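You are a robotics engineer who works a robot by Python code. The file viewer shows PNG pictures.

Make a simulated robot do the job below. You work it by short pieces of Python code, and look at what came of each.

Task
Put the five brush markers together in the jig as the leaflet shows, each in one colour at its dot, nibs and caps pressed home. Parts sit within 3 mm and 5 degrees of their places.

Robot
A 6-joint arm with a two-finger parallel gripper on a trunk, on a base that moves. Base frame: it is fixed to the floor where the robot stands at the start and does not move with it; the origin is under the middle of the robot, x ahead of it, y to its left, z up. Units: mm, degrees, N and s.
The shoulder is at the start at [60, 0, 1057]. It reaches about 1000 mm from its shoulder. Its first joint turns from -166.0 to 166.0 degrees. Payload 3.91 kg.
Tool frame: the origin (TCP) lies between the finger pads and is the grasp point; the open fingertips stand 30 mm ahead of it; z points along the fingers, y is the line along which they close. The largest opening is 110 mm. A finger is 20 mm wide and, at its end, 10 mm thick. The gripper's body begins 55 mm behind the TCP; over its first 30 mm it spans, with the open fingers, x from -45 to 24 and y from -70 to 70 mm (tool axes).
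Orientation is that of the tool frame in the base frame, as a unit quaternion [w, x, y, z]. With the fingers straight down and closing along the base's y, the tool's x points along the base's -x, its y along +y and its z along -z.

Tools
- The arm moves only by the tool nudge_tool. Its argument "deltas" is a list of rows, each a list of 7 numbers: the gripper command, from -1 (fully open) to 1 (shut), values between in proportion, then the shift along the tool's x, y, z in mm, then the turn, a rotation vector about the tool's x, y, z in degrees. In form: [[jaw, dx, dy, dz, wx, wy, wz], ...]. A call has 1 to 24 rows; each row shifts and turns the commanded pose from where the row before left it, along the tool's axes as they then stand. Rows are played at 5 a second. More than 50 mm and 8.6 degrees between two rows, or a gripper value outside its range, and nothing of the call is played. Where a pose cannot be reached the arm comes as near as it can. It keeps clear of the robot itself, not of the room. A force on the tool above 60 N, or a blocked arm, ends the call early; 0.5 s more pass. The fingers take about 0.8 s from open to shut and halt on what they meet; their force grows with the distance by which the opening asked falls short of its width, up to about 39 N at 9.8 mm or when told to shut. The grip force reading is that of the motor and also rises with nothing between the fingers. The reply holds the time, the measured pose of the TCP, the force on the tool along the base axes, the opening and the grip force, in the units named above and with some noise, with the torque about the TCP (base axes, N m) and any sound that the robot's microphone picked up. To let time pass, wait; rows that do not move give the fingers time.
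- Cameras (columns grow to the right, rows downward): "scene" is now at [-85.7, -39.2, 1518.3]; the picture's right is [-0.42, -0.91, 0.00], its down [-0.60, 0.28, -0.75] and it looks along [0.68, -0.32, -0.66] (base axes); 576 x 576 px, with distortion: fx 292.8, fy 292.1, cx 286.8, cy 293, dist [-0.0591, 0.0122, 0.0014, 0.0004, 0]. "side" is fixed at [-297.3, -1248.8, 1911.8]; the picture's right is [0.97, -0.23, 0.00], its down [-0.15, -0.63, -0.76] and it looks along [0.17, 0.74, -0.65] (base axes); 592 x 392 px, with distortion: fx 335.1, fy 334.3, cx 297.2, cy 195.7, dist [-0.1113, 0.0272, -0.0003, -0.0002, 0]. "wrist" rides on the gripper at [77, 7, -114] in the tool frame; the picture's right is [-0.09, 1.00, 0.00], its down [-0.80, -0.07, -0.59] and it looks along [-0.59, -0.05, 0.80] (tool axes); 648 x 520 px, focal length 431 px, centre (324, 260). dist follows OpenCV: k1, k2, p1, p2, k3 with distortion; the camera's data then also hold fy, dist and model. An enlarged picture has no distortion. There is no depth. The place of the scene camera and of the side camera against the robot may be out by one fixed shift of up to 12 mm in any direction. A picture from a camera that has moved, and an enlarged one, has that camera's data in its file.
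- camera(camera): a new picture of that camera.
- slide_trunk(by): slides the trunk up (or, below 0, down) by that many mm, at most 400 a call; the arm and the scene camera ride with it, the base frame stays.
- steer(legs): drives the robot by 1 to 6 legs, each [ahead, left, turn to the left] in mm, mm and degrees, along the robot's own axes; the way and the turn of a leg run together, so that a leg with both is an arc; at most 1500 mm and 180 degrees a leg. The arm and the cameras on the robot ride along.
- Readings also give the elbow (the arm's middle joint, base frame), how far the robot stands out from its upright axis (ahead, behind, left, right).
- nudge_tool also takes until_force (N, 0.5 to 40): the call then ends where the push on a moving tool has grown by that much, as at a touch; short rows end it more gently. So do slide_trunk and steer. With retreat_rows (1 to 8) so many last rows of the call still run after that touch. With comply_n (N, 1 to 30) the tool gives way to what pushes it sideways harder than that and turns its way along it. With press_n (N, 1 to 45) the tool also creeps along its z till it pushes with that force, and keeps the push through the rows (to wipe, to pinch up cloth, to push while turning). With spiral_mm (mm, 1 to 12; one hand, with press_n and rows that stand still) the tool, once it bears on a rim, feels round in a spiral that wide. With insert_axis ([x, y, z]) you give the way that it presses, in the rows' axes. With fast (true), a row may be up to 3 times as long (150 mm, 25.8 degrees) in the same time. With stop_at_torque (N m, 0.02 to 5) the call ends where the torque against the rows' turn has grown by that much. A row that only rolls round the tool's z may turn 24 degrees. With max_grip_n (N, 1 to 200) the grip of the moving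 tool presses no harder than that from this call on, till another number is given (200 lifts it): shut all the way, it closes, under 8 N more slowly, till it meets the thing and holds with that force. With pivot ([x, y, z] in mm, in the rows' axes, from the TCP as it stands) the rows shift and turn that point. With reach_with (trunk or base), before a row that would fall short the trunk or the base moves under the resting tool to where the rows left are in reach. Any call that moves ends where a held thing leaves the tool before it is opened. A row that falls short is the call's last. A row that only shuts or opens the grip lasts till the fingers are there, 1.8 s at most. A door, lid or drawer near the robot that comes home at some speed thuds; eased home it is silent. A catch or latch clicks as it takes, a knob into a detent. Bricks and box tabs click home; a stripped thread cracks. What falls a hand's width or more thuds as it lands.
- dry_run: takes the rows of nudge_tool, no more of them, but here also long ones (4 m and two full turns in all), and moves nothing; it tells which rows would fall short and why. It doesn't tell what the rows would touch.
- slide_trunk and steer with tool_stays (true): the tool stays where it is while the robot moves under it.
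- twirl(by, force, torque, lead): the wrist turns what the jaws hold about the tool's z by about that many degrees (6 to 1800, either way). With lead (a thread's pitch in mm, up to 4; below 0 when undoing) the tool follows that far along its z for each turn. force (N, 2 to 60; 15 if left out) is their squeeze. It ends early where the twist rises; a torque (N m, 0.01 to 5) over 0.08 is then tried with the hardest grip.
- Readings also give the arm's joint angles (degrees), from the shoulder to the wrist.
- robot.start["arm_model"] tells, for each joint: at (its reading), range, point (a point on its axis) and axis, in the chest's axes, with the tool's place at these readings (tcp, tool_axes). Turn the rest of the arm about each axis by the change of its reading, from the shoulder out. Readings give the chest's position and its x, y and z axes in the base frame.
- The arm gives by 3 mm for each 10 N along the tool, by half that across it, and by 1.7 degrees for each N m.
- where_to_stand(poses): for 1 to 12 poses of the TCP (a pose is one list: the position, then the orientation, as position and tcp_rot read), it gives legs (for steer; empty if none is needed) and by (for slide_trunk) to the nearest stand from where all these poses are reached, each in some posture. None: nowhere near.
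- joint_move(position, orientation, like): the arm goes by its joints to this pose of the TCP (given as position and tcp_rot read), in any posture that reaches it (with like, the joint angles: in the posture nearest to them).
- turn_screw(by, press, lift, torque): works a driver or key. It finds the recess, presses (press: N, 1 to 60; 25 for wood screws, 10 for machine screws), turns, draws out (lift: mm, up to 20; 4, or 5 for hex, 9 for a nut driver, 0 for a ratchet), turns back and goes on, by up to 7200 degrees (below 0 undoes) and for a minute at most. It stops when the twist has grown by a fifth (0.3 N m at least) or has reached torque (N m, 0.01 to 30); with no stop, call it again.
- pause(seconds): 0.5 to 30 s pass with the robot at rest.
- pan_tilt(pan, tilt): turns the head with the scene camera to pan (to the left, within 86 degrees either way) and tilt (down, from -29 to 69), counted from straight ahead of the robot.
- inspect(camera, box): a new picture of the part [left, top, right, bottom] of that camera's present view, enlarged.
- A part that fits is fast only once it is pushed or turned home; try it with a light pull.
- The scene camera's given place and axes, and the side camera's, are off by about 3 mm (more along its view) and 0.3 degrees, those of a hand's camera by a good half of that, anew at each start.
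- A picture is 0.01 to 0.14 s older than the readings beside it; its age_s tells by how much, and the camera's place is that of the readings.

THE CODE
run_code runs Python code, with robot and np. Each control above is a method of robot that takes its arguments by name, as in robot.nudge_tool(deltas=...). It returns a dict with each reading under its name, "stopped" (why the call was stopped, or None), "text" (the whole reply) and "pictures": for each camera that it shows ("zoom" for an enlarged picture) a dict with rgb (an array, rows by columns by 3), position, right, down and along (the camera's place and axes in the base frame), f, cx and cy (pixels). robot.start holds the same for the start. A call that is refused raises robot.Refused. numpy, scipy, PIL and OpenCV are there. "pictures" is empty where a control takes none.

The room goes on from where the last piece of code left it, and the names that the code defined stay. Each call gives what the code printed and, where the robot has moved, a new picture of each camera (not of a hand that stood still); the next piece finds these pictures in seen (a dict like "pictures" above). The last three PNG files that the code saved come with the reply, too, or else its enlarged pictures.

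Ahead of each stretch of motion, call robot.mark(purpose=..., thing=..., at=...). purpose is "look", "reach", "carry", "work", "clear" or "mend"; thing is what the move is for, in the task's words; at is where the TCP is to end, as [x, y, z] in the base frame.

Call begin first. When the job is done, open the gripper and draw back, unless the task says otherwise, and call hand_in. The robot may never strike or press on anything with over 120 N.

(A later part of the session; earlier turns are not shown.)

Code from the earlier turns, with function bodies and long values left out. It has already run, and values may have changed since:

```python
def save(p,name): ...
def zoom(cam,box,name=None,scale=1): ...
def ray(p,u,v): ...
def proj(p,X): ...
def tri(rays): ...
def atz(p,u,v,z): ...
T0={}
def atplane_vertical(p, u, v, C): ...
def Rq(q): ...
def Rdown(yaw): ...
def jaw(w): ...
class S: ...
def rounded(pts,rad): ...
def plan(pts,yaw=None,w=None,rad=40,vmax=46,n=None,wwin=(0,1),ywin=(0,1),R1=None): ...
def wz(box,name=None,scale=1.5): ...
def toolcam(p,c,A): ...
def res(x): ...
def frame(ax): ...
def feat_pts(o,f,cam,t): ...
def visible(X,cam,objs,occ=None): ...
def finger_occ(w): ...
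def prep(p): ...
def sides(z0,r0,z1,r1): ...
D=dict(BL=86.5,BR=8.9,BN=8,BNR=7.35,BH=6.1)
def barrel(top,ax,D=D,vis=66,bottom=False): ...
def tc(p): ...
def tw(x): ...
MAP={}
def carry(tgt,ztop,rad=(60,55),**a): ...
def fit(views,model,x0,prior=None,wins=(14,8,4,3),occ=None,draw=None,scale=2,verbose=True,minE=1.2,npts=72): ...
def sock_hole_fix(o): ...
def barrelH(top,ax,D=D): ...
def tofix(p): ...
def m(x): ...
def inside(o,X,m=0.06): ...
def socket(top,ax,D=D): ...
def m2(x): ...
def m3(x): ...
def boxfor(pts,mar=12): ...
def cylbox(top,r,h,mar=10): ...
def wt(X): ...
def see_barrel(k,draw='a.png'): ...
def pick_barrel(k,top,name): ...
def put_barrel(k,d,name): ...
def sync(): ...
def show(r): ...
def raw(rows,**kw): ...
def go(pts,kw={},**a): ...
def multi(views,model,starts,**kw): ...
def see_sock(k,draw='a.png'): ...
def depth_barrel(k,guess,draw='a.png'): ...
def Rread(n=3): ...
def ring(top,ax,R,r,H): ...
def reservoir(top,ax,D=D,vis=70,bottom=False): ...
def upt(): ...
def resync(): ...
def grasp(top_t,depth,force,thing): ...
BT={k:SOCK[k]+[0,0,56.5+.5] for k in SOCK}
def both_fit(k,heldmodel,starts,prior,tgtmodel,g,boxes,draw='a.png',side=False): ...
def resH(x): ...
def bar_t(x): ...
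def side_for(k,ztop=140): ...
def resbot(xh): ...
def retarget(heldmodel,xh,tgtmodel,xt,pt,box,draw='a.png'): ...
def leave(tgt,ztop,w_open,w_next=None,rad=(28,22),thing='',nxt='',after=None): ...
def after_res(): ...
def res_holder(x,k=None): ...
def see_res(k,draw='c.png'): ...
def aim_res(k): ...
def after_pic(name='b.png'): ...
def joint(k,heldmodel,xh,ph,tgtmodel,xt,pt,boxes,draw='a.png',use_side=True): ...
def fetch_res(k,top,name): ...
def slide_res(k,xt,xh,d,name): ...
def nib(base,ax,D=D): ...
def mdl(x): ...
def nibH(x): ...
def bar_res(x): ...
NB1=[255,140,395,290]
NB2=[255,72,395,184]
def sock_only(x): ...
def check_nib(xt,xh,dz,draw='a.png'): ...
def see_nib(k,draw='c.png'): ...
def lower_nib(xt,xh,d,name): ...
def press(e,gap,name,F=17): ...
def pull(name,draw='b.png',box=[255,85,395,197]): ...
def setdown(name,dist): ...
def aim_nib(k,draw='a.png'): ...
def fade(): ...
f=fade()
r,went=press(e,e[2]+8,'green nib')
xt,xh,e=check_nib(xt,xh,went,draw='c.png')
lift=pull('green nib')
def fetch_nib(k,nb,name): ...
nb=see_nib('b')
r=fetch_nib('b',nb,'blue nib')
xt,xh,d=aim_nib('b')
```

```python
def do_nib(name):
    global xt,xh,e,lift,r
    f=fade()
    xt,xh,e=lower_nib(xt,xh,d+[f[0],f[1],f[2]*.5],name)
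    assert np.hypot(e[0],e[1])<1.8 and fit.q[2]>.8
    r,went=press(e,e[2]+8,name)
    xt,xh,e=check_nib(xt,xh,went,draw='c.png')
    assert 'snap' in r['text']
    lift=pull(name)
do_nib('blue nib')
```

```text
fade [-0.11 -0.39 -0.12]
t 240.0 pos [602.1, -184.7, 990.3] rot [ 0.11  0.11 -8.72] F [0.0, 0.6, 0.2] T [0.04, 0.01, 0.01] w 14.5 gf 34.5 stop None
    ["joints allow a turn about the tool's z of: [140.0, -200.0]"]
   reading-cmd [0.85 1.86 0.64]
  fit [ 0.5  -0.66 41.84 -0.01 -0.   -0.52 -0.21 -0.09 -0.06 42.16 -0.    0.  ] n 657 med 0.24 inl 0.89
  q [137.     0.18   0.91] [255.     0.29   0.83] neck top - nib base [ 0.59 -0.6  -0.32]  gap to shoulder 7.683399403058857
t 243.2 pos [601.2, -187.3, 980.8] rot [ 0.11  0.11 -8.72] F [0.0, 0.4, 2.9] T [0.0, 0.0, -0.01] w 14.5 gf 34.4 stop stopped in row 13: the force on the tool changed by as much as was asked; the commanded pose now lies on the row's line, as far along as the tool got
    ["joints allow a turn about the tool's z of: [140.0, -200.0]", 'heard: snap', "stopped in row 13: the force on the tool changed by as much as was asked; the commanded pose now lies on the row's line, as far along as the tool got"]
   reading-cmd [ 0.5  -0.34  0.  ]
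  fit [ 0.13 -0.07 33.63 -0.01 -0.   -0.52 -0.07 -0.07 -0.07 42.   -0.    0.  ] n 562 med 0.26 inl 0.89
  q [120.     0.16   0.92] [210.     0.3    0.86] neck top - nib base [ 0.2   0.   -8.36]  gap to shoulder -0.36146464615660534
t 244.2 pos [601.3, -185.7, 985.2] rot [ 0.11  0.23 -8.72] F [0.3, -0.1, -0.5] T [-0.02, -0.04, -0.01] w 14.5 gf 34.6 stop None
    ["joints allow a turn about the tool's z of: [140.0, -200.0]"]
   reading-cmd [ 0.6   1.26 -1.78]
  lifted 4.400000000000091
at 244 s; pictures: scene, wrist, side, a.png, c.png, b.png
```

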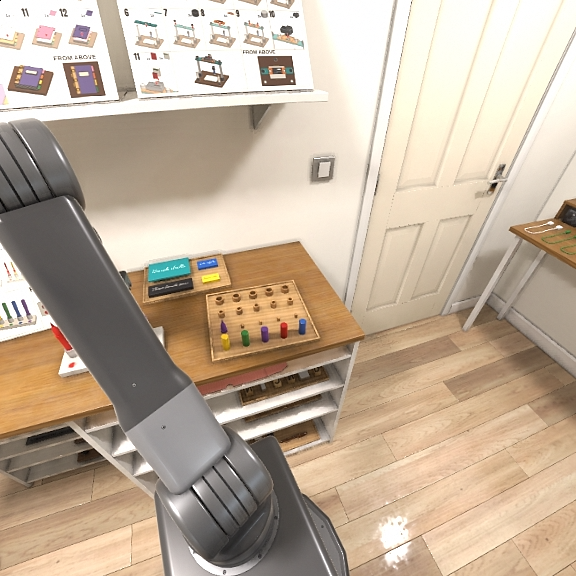

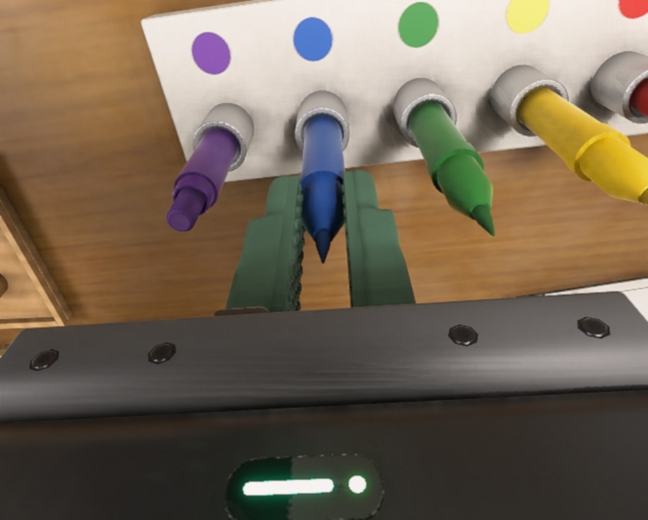

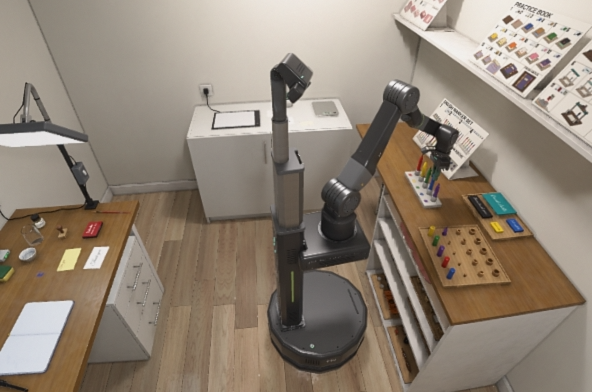

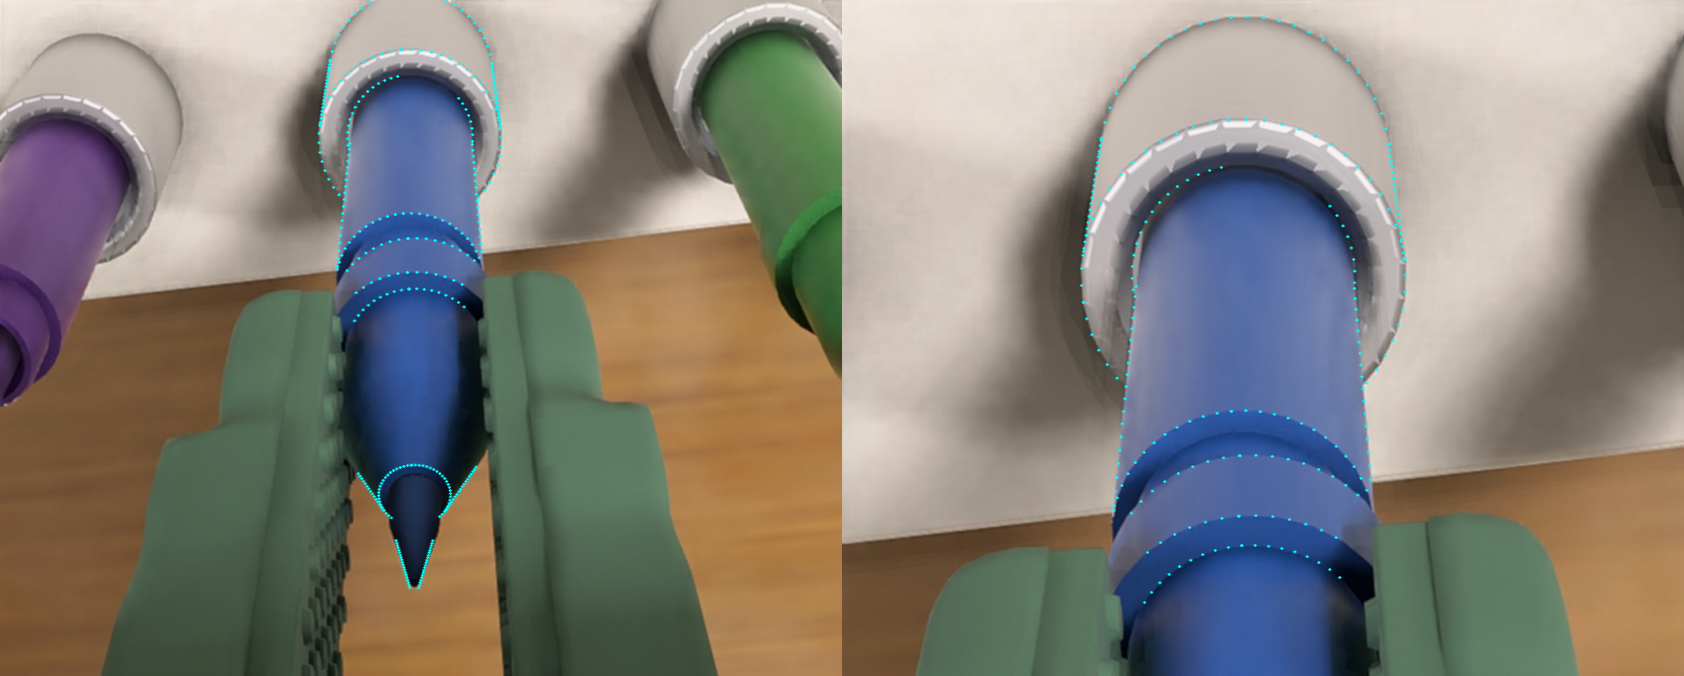

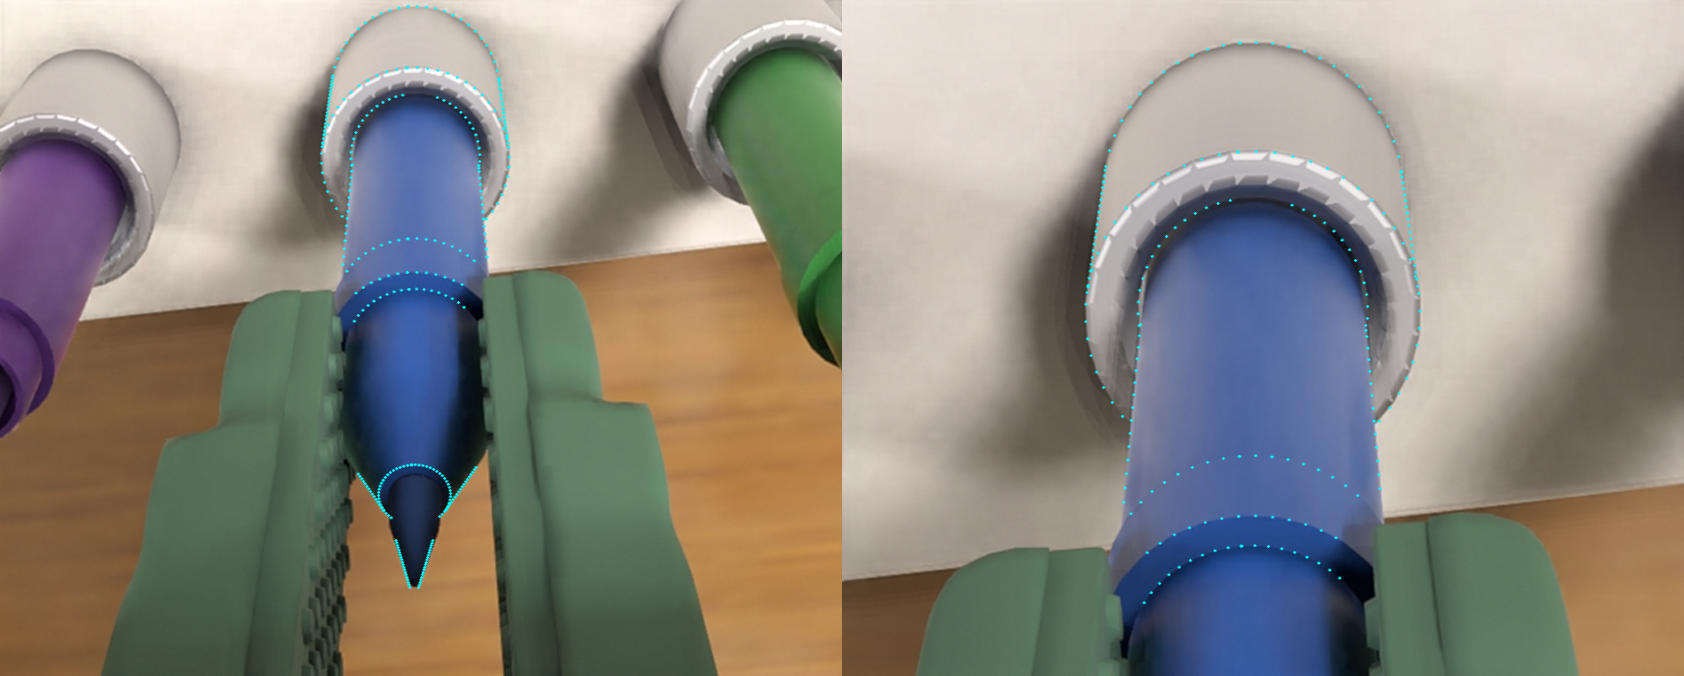

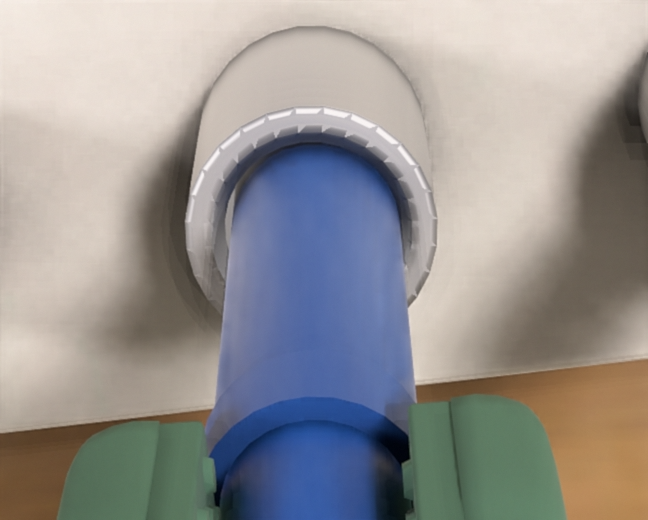

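```python
r=setdown('blue nib',lift)
r=leave(MAP['Np']+[0,0,45],1052,34,rad=(22,90),thing='blue nib',nxt='purple nib')
nb=see_nib('p')
assert fit.q[2]>.88 and np.abs(nb[:2]).max()<6
r=fetch_nib('p',nb,'purple nib')
xt,xh,d=aim_nib('p')
```

```text
t 246.0 pos [602.3, -186.8, 980.8] rot [ 0.23  0.23 -8.72] F [-0.4, 1.0, 0.6] T [0.04, 0.03, -0.02] w 14.5 gf 34.7 stop stopped in row 6: the force on the tool changed by as much as was asked; the commanded pose now lies on the row's line, as far along as the tool got
    ["joints allow a turn about the tool's z of: [140.0, -200.0]", "stopped in row 6: the force on the tool changed by as much as was asked; the commanded pose now lies on the row's line, as far along as the tool got"]
   reading-cmd [1.6  0.16 0.  ]
t 246.5 pos [602.9, -186.1, 981.2] rot [-0.11 -0.23 -8.72] F [0.9, 0.3, -0.5] T [0.04, 0.0, -0.01] w 33.4 gf 0.2 stop None
    ['mean force: [0.01, 0.32, -0.07]', "joints allow a turn about the tool's z of: [140.0, -200.0]"]
t 250.0 pos [539.6, -438.8, 946.9] rot [ 0.11 -0.11 -8.15] F [-0.2, 0.2, 0.4] T [0.01, -0.06, 0.0] w 33.4 gf 0.0 stop None
    ["joints allow a turn about the tool's z of: [170.0, -170.0]"]
   reading-cmd [2.59 0.68 1.47]
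  fit [ 1.16 -0.8  99.26 -0.    0.  ] n 249 med 0.18 inl 0.92
  expected [ 2.46 -1.06 99.17] found [ 1.16 -0.8  99.26]
  fade [-1.18  0.51 -0.71]
t 252.6 pos [537.5, -439.3, 889.5] rot [ 0.11  0.11 -8.15] F [0.9, -0.4, -0.1] T [-0.01, -0.01, 0.03] w 14.6 gf 34.7 stop None
    ['mean force: [0.05, 0.07, 0.32]', "joints allow a turn about the tool's z of: [170.0, -170.0]"]
   reading-cmd [-0.53  0.2   0.34]
t 255.9 pos [593.6, -240.4, 1013.7] rot [ 0.11  0.11 -8.15] F [0.9, -0.5, 0.6] T [-0.02, 0.0, -0.01] w 14.6 gf 34.7 stop None
    ["joints allow a turn about the tool's z of: [140.0, -190.0]"]
   reading-cmd [-1.62 -1.   -1.84]
  q [137.     0.18   0.91] [345.     0.35   0.84] expected [-2.09  1.18 66.66]
  wrist only [-0.56  1.38 65.5  -0.   -0.   -0.71  0.36 -0.18  0.04 41.65 -0.   -0.  ] [661.     0.23   0.9 ] 
  with side  [-0.59  1.38 65.57 -0.   -0.   -0.71  0.38 -0.33  0.02 42.03 -0.   -0.   -1.8   2.4 ] [1095.      0.34    0.86] [433.     0.61   0.82]
  delta [-0.27  1.36 23.53] nib tilt [-0.19 -0.25] barrel tilt [-0.1   0.09]
at 256 s; pictures: scene, wrist, side, c.png, a.png
```

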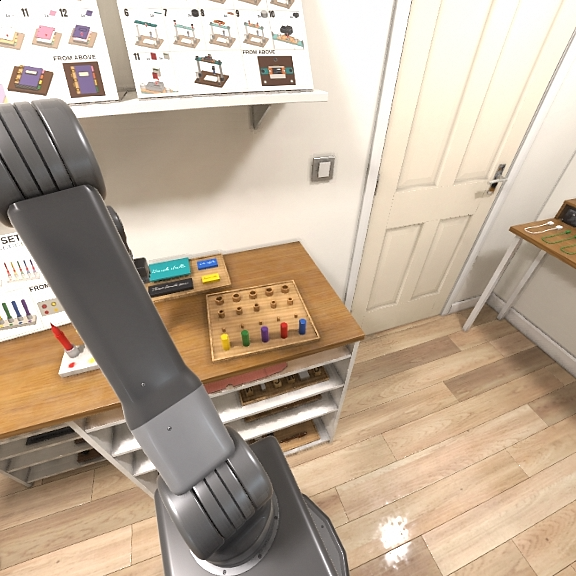

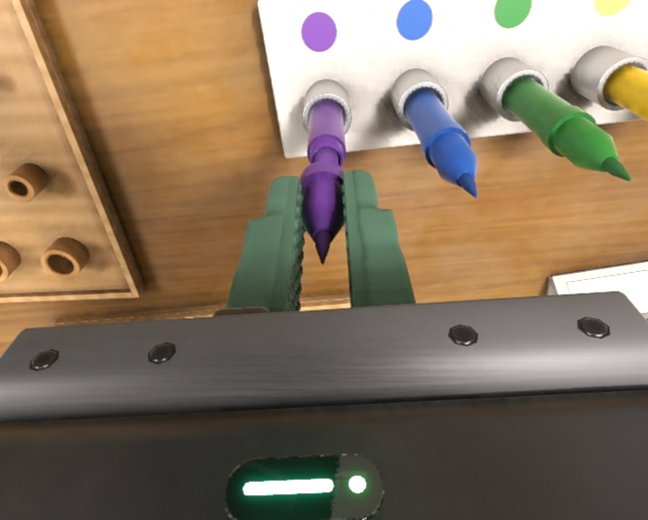

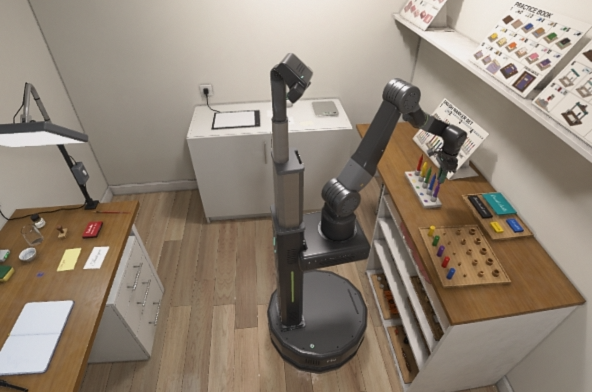

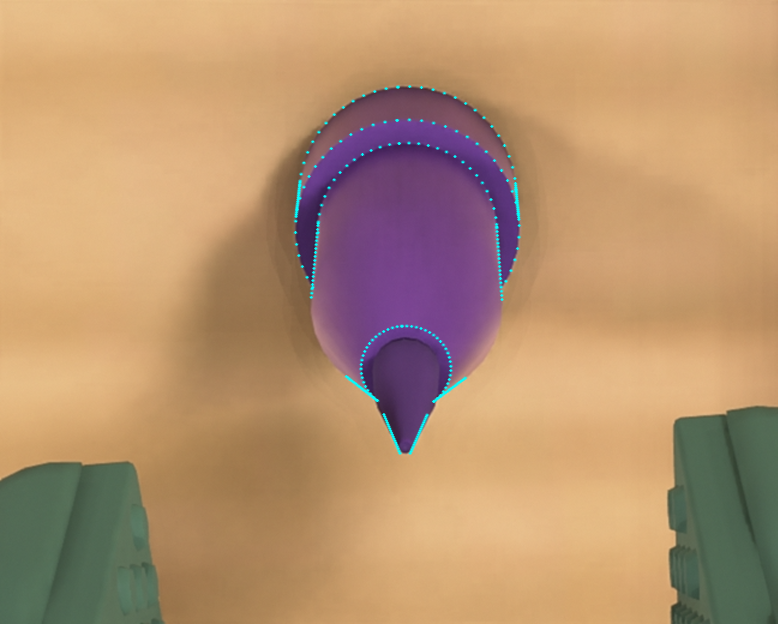

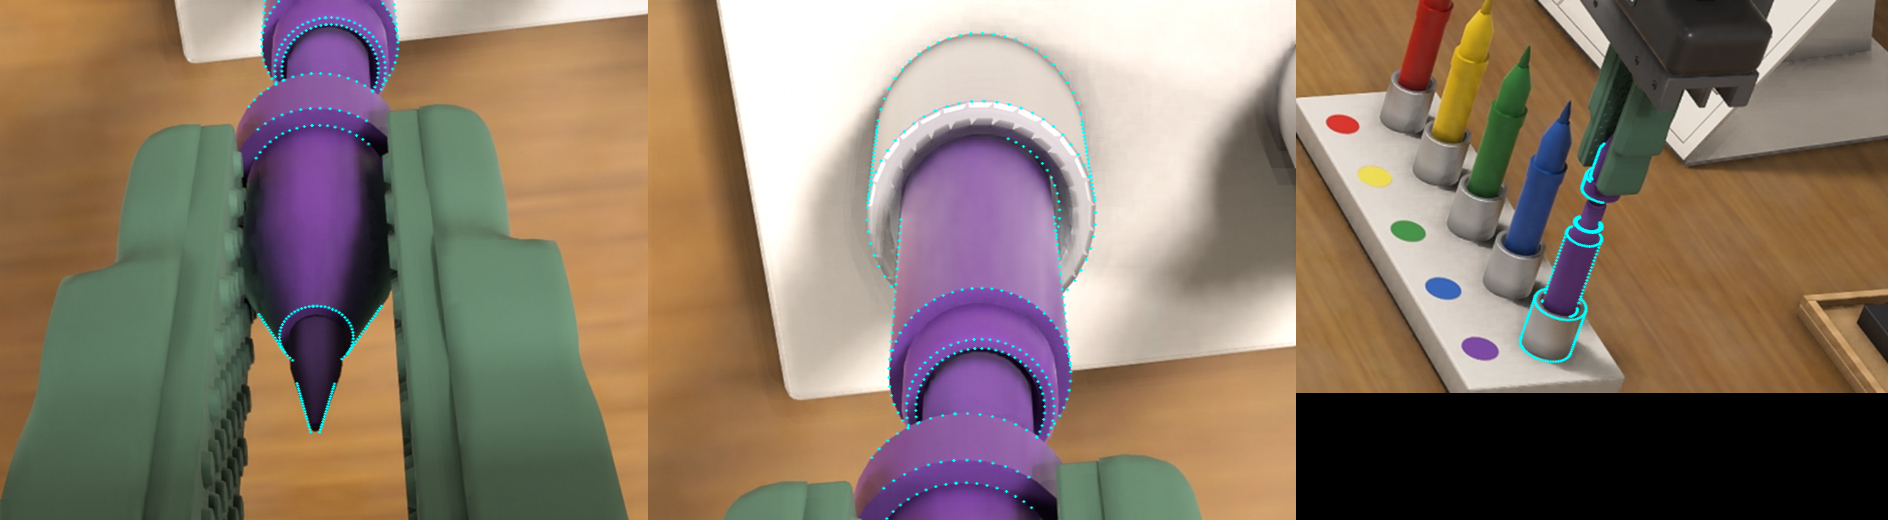

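```python
do_nib('purple nib')
```

```text
fade [ 0.7  -0.59  0.88]
t 257.7 pos [595.6, -238.7, 992.3] rot [ 0.11  0.11 -8.15] F [-0.1, 0.3, 0.2] T [-0.02, -0.01, 0.01] w 14.6 gf 34.2 stop None
    ["joints allow a turn about the tool's z of: [140.0, -190.0]"]
   reading-cmd [ 0.66 -0.04 -0.46]
  fit [-0.28  0.56 44.55 -0.01 -0.   -0.94  0.36 -0.34 -0.01 42.1  -0.   -0.  ] n 652 med 0.23 inl 0.89
  q [132.     0.16   0.89] [237.     0.27   0.86] neck top - nib base [0.06 0.58 2.44]  gap to shoulder 10.444468237725594
t 261.5 pos [595.6, -239.4, 980.8] rot [ 0.34 -0.23 -8.02] F [0.2, 0.2, 2.8] T [0.03, -0.02, 0.0] w 14.6 gf 34.0 stop stopped in row 15: the force on the tool changed by as much as was asked; the commanded pose now lies on the row's line, as far along as the tool got
    ["joints allow a turn about the tool's z of: [140.0, -190.0]", 'heard: snap', "stopped in row 15: the force on the tool changed by as much as was asked; the commanded pose now lies on the row's line, as far along as the tool got"]
   reading-cmd [ 0.64 -1.21  0.  ]
  fit [-0.28 -0.01 33.62 -0.01 -0.01 -0.93  0.01 -0.33 -0.01 41.98 -0.   -0.  ] n 536 med 0.25 inl 0.87
  q [118.     0.15   0.91] [189.     0.36   0.81] neck top - nib base [ 0.05  0.   -8.36]  gap to shoulder -0.35501585872148667
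t 262.6 pos [592.2, -238.3, 985.0] rot [ 0.   -0.34 -8.15] F [1.3, 0.0, 0.0] T [0.05, -0.17, 0.01] w 14.6 gf 34.6 stop None
    ["joints allow a turn about the tool's z of: [140.0, -190.0]"]
   reading-cmd [-2.76 -0.11 -1.92]
  lifted 4.2000000000000455
at 263 s; pictures: scene, wrist, side, a.png, c.png, b.png
```

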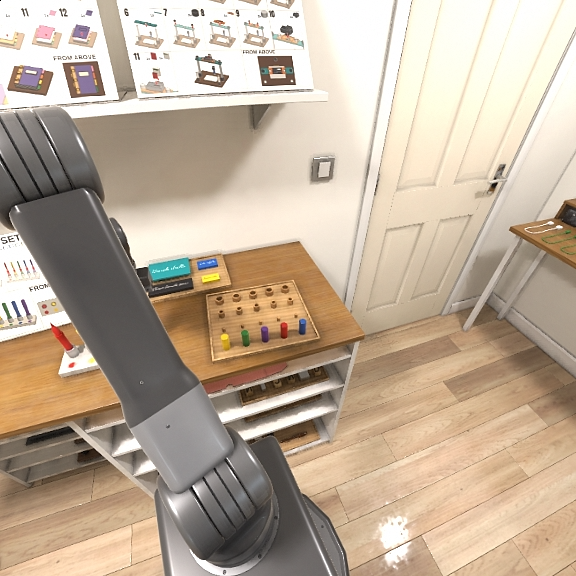

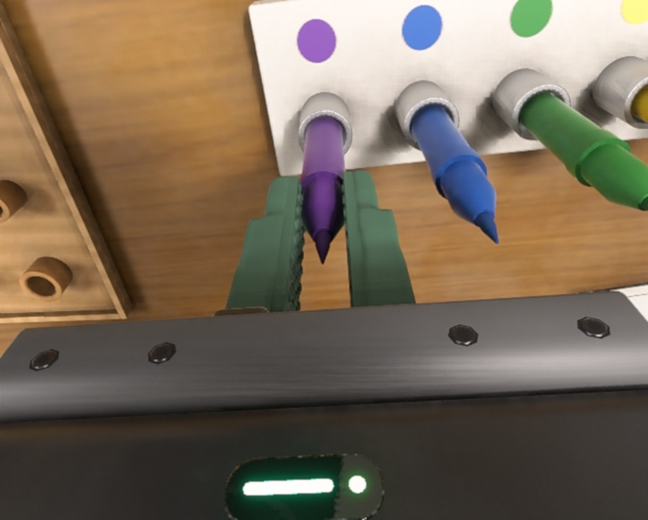

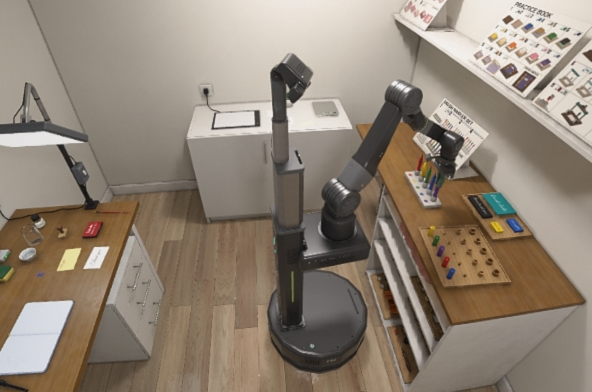

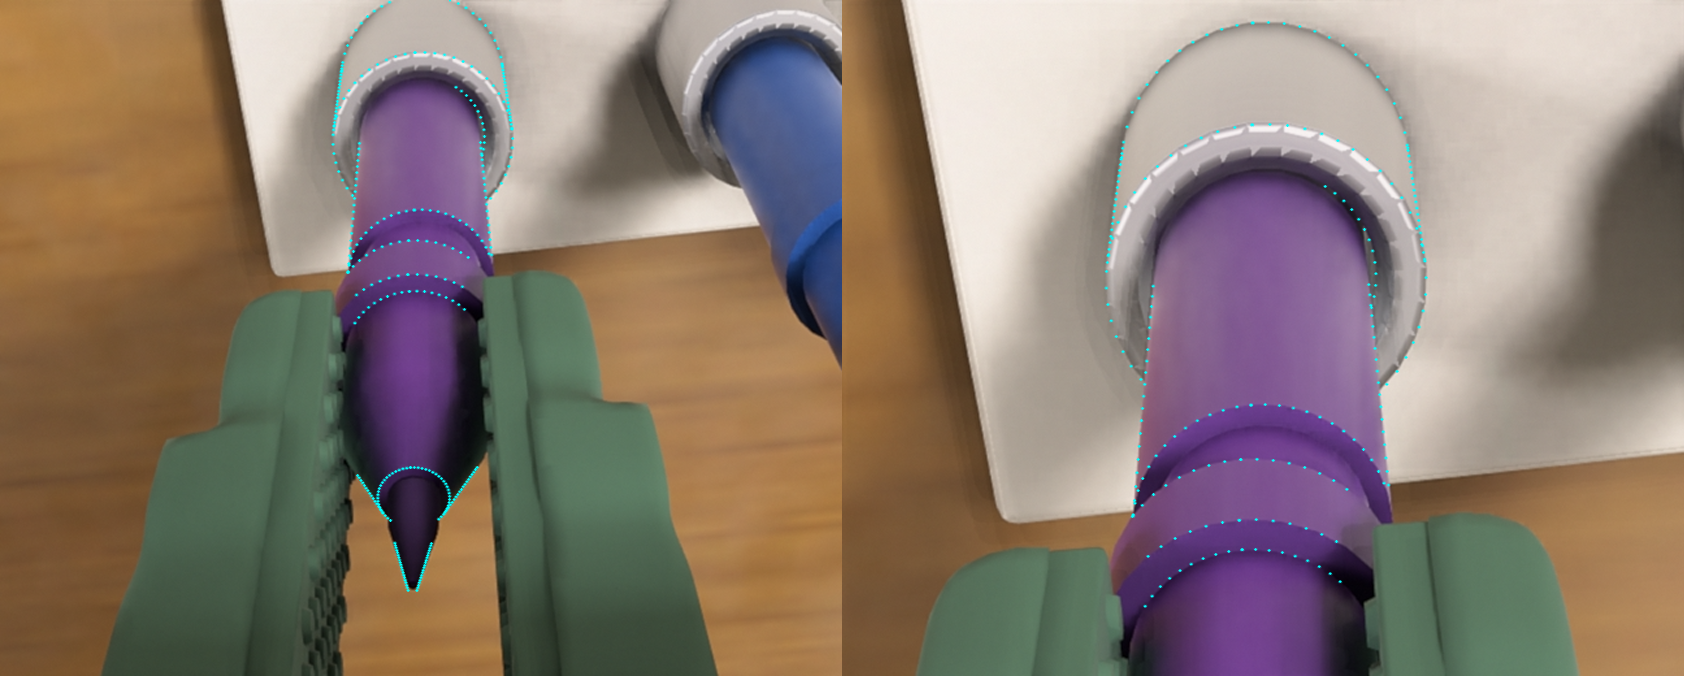

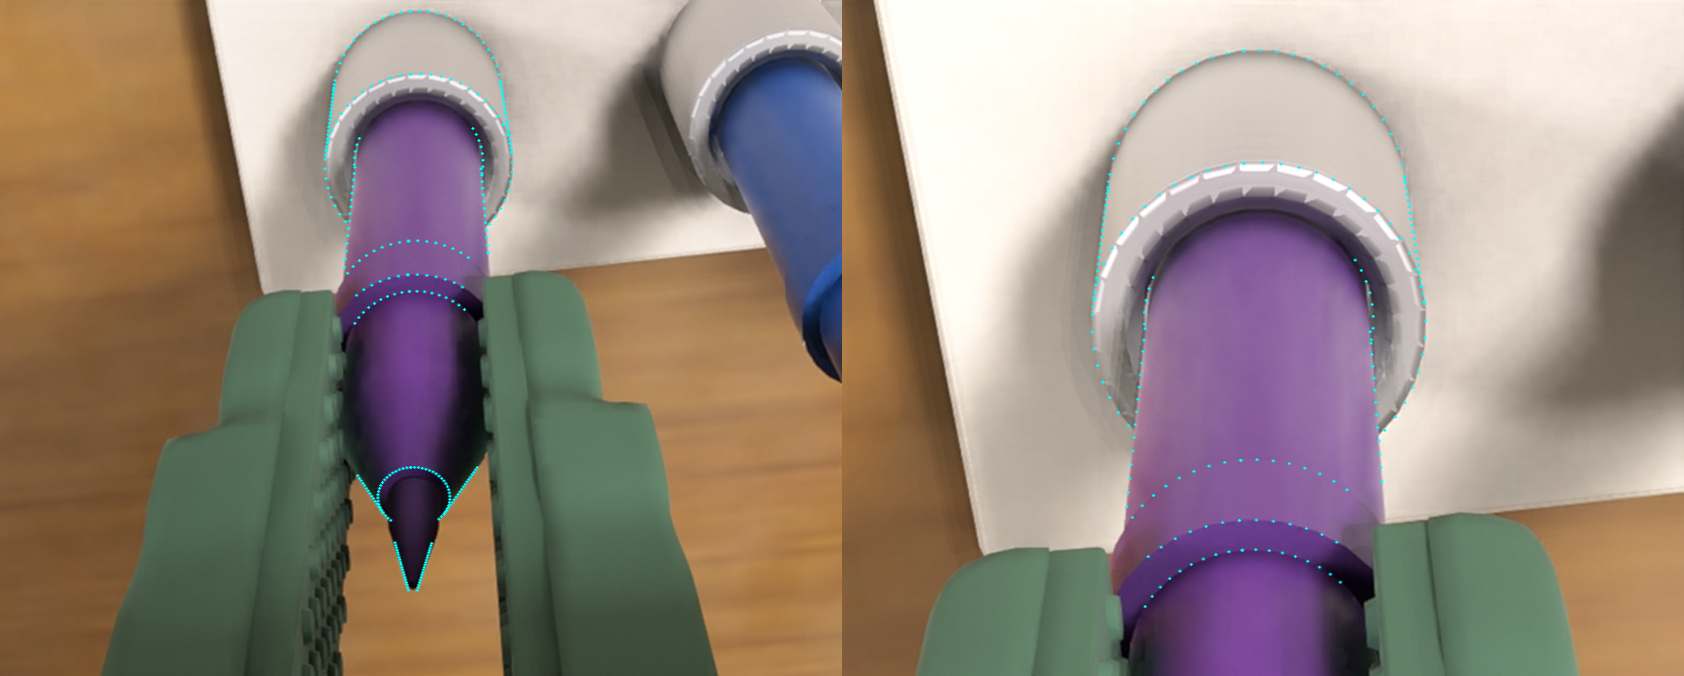

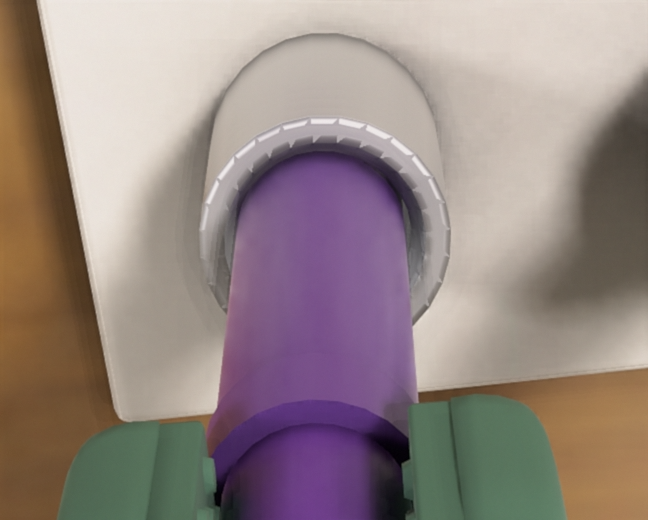

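```python
for k in T0:
    if k[0]=='C': MAP[k]=T0[k]+[-10,2,0]; MAP[k][2]=897.5
r=setdown('purple nib',lift)
r=leave(MAP['Cr']+[0,0,48],1052,38,rad=(22,90),thing='purple nib',nxt='red cap')
g=wt(MAP['Cr']); print(g)
D.update(CR=10.25,CL=50.,CC=1.8)
def cap(top,ax,D=D):
    ax=np.array(ax,float);ax/=np.linalg.norm(ax); L=D['CL'];R=D['CR'];c=D['CC']; c2=D.get('CC2',c)
    return dict(c=np.array(top,float)-ax*L,ax=ax,prof=[(0,R),(L-c,R),(L,R-c2)],feats=[('c',0,R),('c',L-c,R),('c',L,R-c2)]+sides(0,R,L-c,R))
u=upt(); ut=Rq(S.last['tcp_rot']).inv().apply(56.05*np.array([np.sin(np.radians(10.15)),np.cos(np.radians(10.15)),0]))
vs=[tc(wz(cylbox(g+j*ut,10.5,50))) for j in (-1,0,1,2)]; oc=finger_occ(38)
keys=['CR','CL','CC','CC2']
def mdl(x):
    d_=dict(D,**dict(zip(keys,x[5:]))); v=ut+[x[3],0,x[4]]
    return [cap(x[:3]+j*v,u,d_) for j in (-1,0,1,2)]
x=multi(vs,mdl,[[*(g+[dx,dy,0]),0,0,10.25,50,1.8,1.8] for dx,dy in ((0,0),(1.2,1.2),(-1.2,1.2),(1.2,-1.2),(-1.2,-1.2))],prior=[3,3,3,.3,.2,.3,1,.3,.3],wins=(10,6,4,3),occ=oc)
x=fit(vs[:3],mdl,x,prior=[3,3,3,.3,.2]+[1]*4,wins=(3,),occ=oc,draw='a.png',scale=1)
p=zoom('scene',[45,285,165,382],'b.png',2)
```

```text
t 264.2 pos [593.4, -239.0, 981.6] rot [-0.11 -0.23 -8.15] F [1.6, -0.2, 0.3] T [0.02, -0.16, -0.04] w 14.6 gf 34.5 stop stopped in row 5: the force on the tool changed by as much as was asked; the commanded pose now lies on the row's line, as far along as the tool got
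    ["joints allow a turn about the tool's z of: [140.0, -190.0]", "stopped in row 5: the force on the tool changed by as much as was asked; the commanded pose now lies on the row's line, as far along as the tool got"]
   reading-cmd [-1.56 -0.81  0.  ]
t 265.1 pos [592.9, -237.8, 980.0] rot [-0.11 -0.23 -8.15] F [0.3, -0.4, 0.4] T [0.02, 0.04, -0.06] w 37.3 gf 0.1 stop None
    ['mean force: [0.35, 0.26, -0.46]', "joints allow a turn about the tool's z of: [140.0, -190.0]"]
t 269.2 pos [442.4, -592.4, 948.1] rot [ 0.11  0.11 -8.6 ] F [-0.3, 0.0, -0.5] T [0.04, 0.02, 0.01] w 37.3 gf 0.1 stop None
    ["joints allow a turn about the tool's z of: [190.0, -150.0]"]
   reading-cmd [-0.43  1.84  2.6 ]
[-0.7  -1.75 50.6 ]
  fit [-2.34 -0.08 49.36 -0.06  0.13 10.35 50.09  1.98  1.97] n 656 med 0.29 inl 0.93
at 269 s; pictures: scene, wrist, side, a.png, b.png
```

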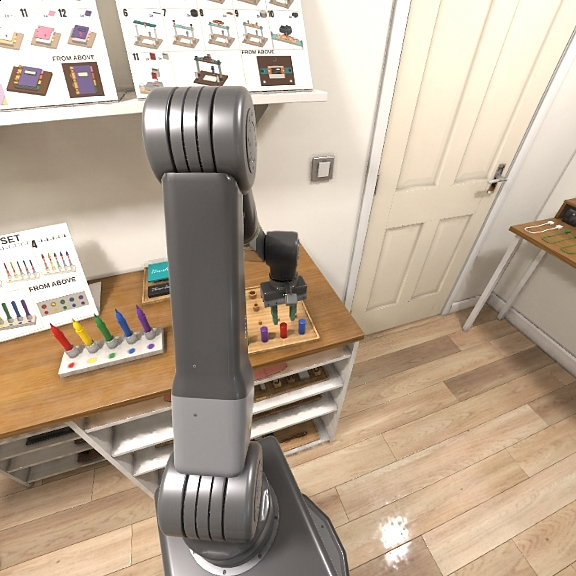

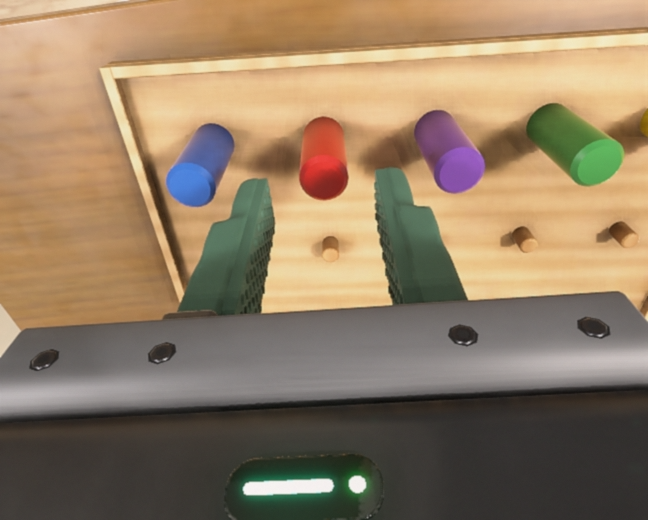

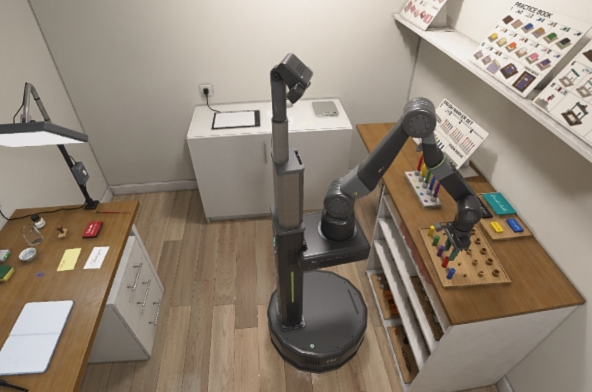

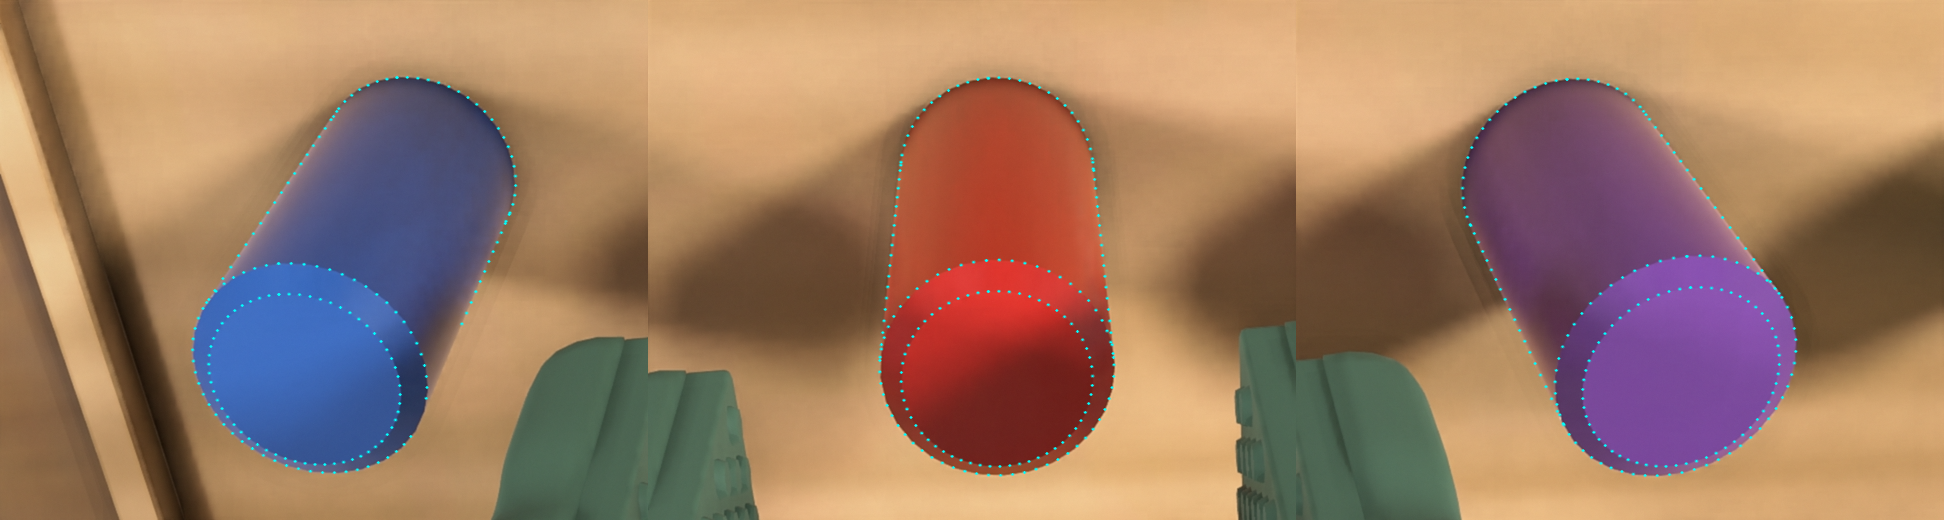

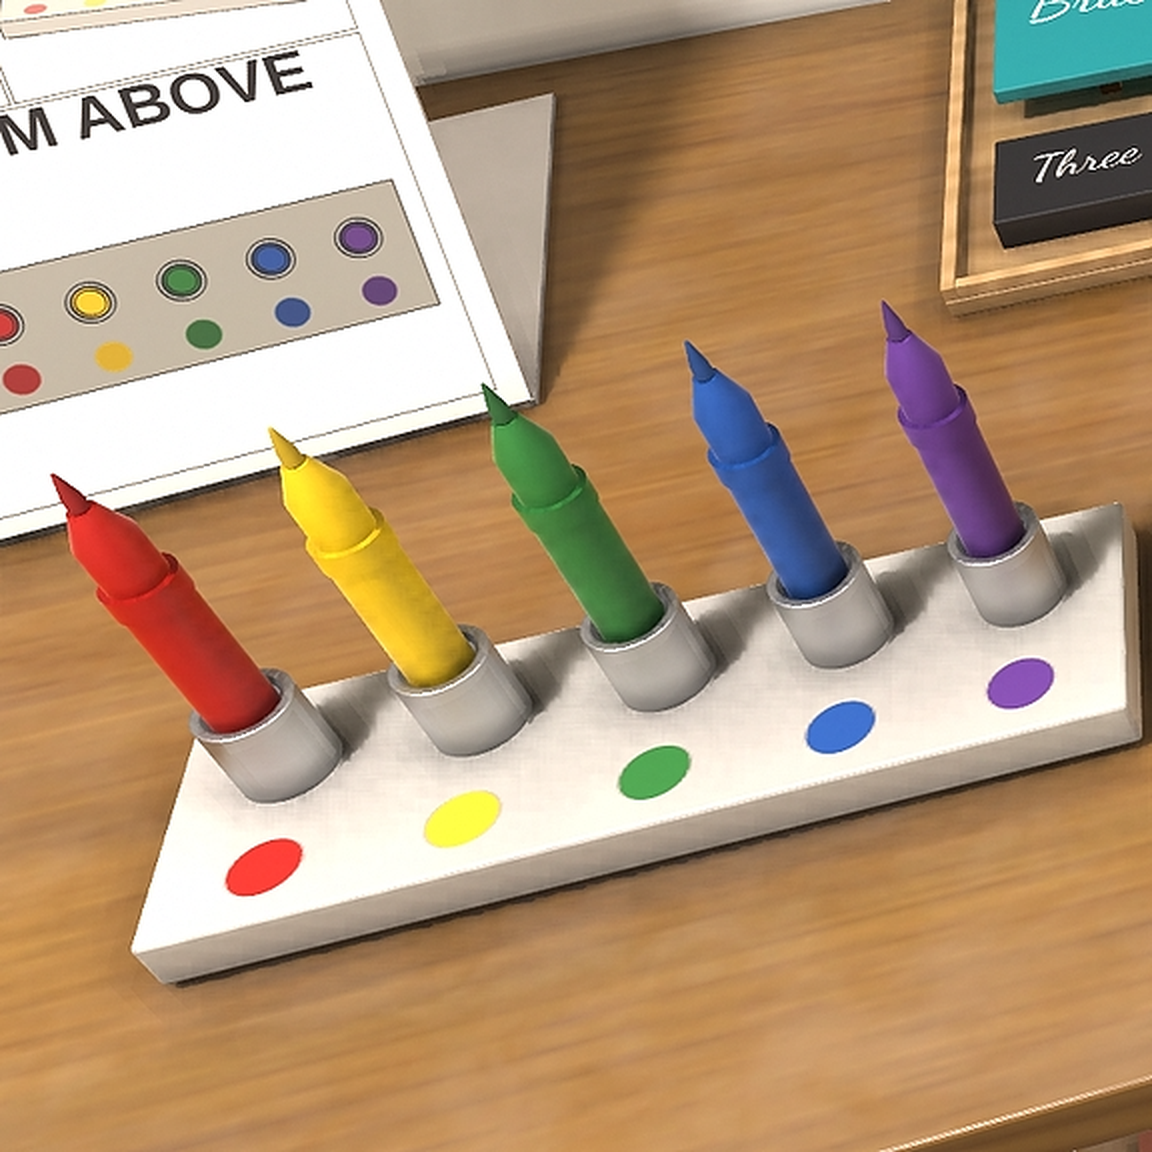

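```python
D.update(CR=10.35,CL=50.05,CC=1.98,CC2=1.97)
def fetch_cap(k,top,name):
    f=fade(); S.pos=.6*S.pos+.4*np.array(S.last['position'])
    r=grasp(top+f,30,35,name); assert 18<r['gripper_width']<21.5 and not r['stopped']
    S.pos=.5*S.pos+.5*np.array(r['position'])
    tgt=BT[k]+[-.5,0,44.4+50+9]
    robot.mark(purpose='carry',thing=name,at=tgt.round(1).tolist())
    return carry(tgt,1078,rad=(120,24))
def capH(x): return cap(x[:3],[x[3],x[4],-1])
def capbot(xh):
    ax=np.array([xh[3],xh[4],-1]);ax/=np.linalg.norm(ax); return xh[:3]-ax*D['CL']
def pen_t(x):
    # x: nib ledge centre (3), lean (2), socket offset (2)
    u=upt(); a=u+[x[3],x[4],0]; a/=np.linalg.norm(a); base=x[:3]-a*D['NH']
    b=barrel(base+a*8,a,vis=52); b['feats']=sides(D['BL']-52,D['BR'],D['BL']-9,D['BR'])
    return [nib(base,a),b,socket(base+a*8.2-a*56.6+[x[5],x[6],0],u)]
CB1=[250,135,400,275]; CB2=[260,58,390,162]
def aim_cap(k,draw='a.png'):
    oc=finger_occ(S.last['gripper_width'])
    v1=tc(wz(CB1)); v2=tc(wz(CB2)); g=wt(BT[k]+[0,0,.7]); u=upt(); g=g-np.array([u[0],u[1],0])*g[2]
    ph=[1,.5,1,.01,.01]
    xh=multi([v1],lambda x:[capH(x)],[[dx,0,dz,0,0] for dx in (-2,-1,0,1,2) for dz in (-1.5,1.5)],prior=ph,wins=(7,5,3),occ=oc); qh=fit.q
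    hm=dict(capH(xh),feats=[]); pt=[2,2,1,.01,.01,.2,.2]
    xt=multi([v2],lambda x:pen_t(x)+[hm],[np.r_[g+[dx,dy,0],0,0,0,0] for dx in (-2,-1,0,1,2) for dy in (-1.5,0,1.5)],prior=pt,wins=(10,6,4,3),occ=oc); qt=fit.q
    print('  q',np.round(qh,2),np.round(qt,2),'expected',g)
    xt,xh=joint(k,capH,xh,ph,pen_t,xt,pt,[CB1,CB2],draw=draw)
    d=xt[:3]-capbot(xh); print('  delta',d,'cap tilt',np.degrees(xh[3:5]),'pen tilt',np.degrees(xt[3:5]+u[:2])); return xt,xh,d
r=fetch_cap('r',x[:3].copy(),'red cap')
xt,xh,d=aim_cap('r')
```

```text
fade [ 0.33  0.84 -1.25]
t 271.6 pos [446.9, -593.7, 897.6] rot [ 0.34  0.11 -8.38] F [0.0, -0.3, 0.1] T [0.01, 0.01, -0.02] w 19.9 gf 34.3 stop None
    ['mean force: [-0.07, -0.02, -0.28]', "joints allow a turn about the tool's z of: [190.0, -150.0]"]
   reading-cmd [ 2.15 -0.65 -0.83]
t 276.5 pos [616.4, -35.0, 1049.4] rot [-0.11  0.11 -8.49] F [0.4, -1.0, 0.1] T [-0.01, -0.04, -0.01] w 19.9 gf 33.8 stop None
    ["joints allow a turn about the tool's z of: [130.0, -210.0]"]
   reading-cmd [-3.13 -3.78 -1.04]
  q [155.     0.19   1.  ] [368.     0.26   0.89] expected [ -3.22   4.5  101.66]
  wrist only [-0.9   3.51 99.37  0.    0.   -0.6  -0.12  1.45 -0.02 -0.86  0.   -0.  ] [573.     0.22   0.92] 
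  with side  [-0.88  3.51 99.32 -0.    0.   -0.63 -0.11  1.38 -0.03 -0.76  0.   -0.   -2.43  1.66] [1123.      0.29    0.91] [548.     0.38   0.88]
  delta [-2.22  3.43 50.02] cap tilt [ 0.04 -0.12] pen tilt [0.08 0.11]
at 277 s; pictures: scene, wrist, side, a.png
```

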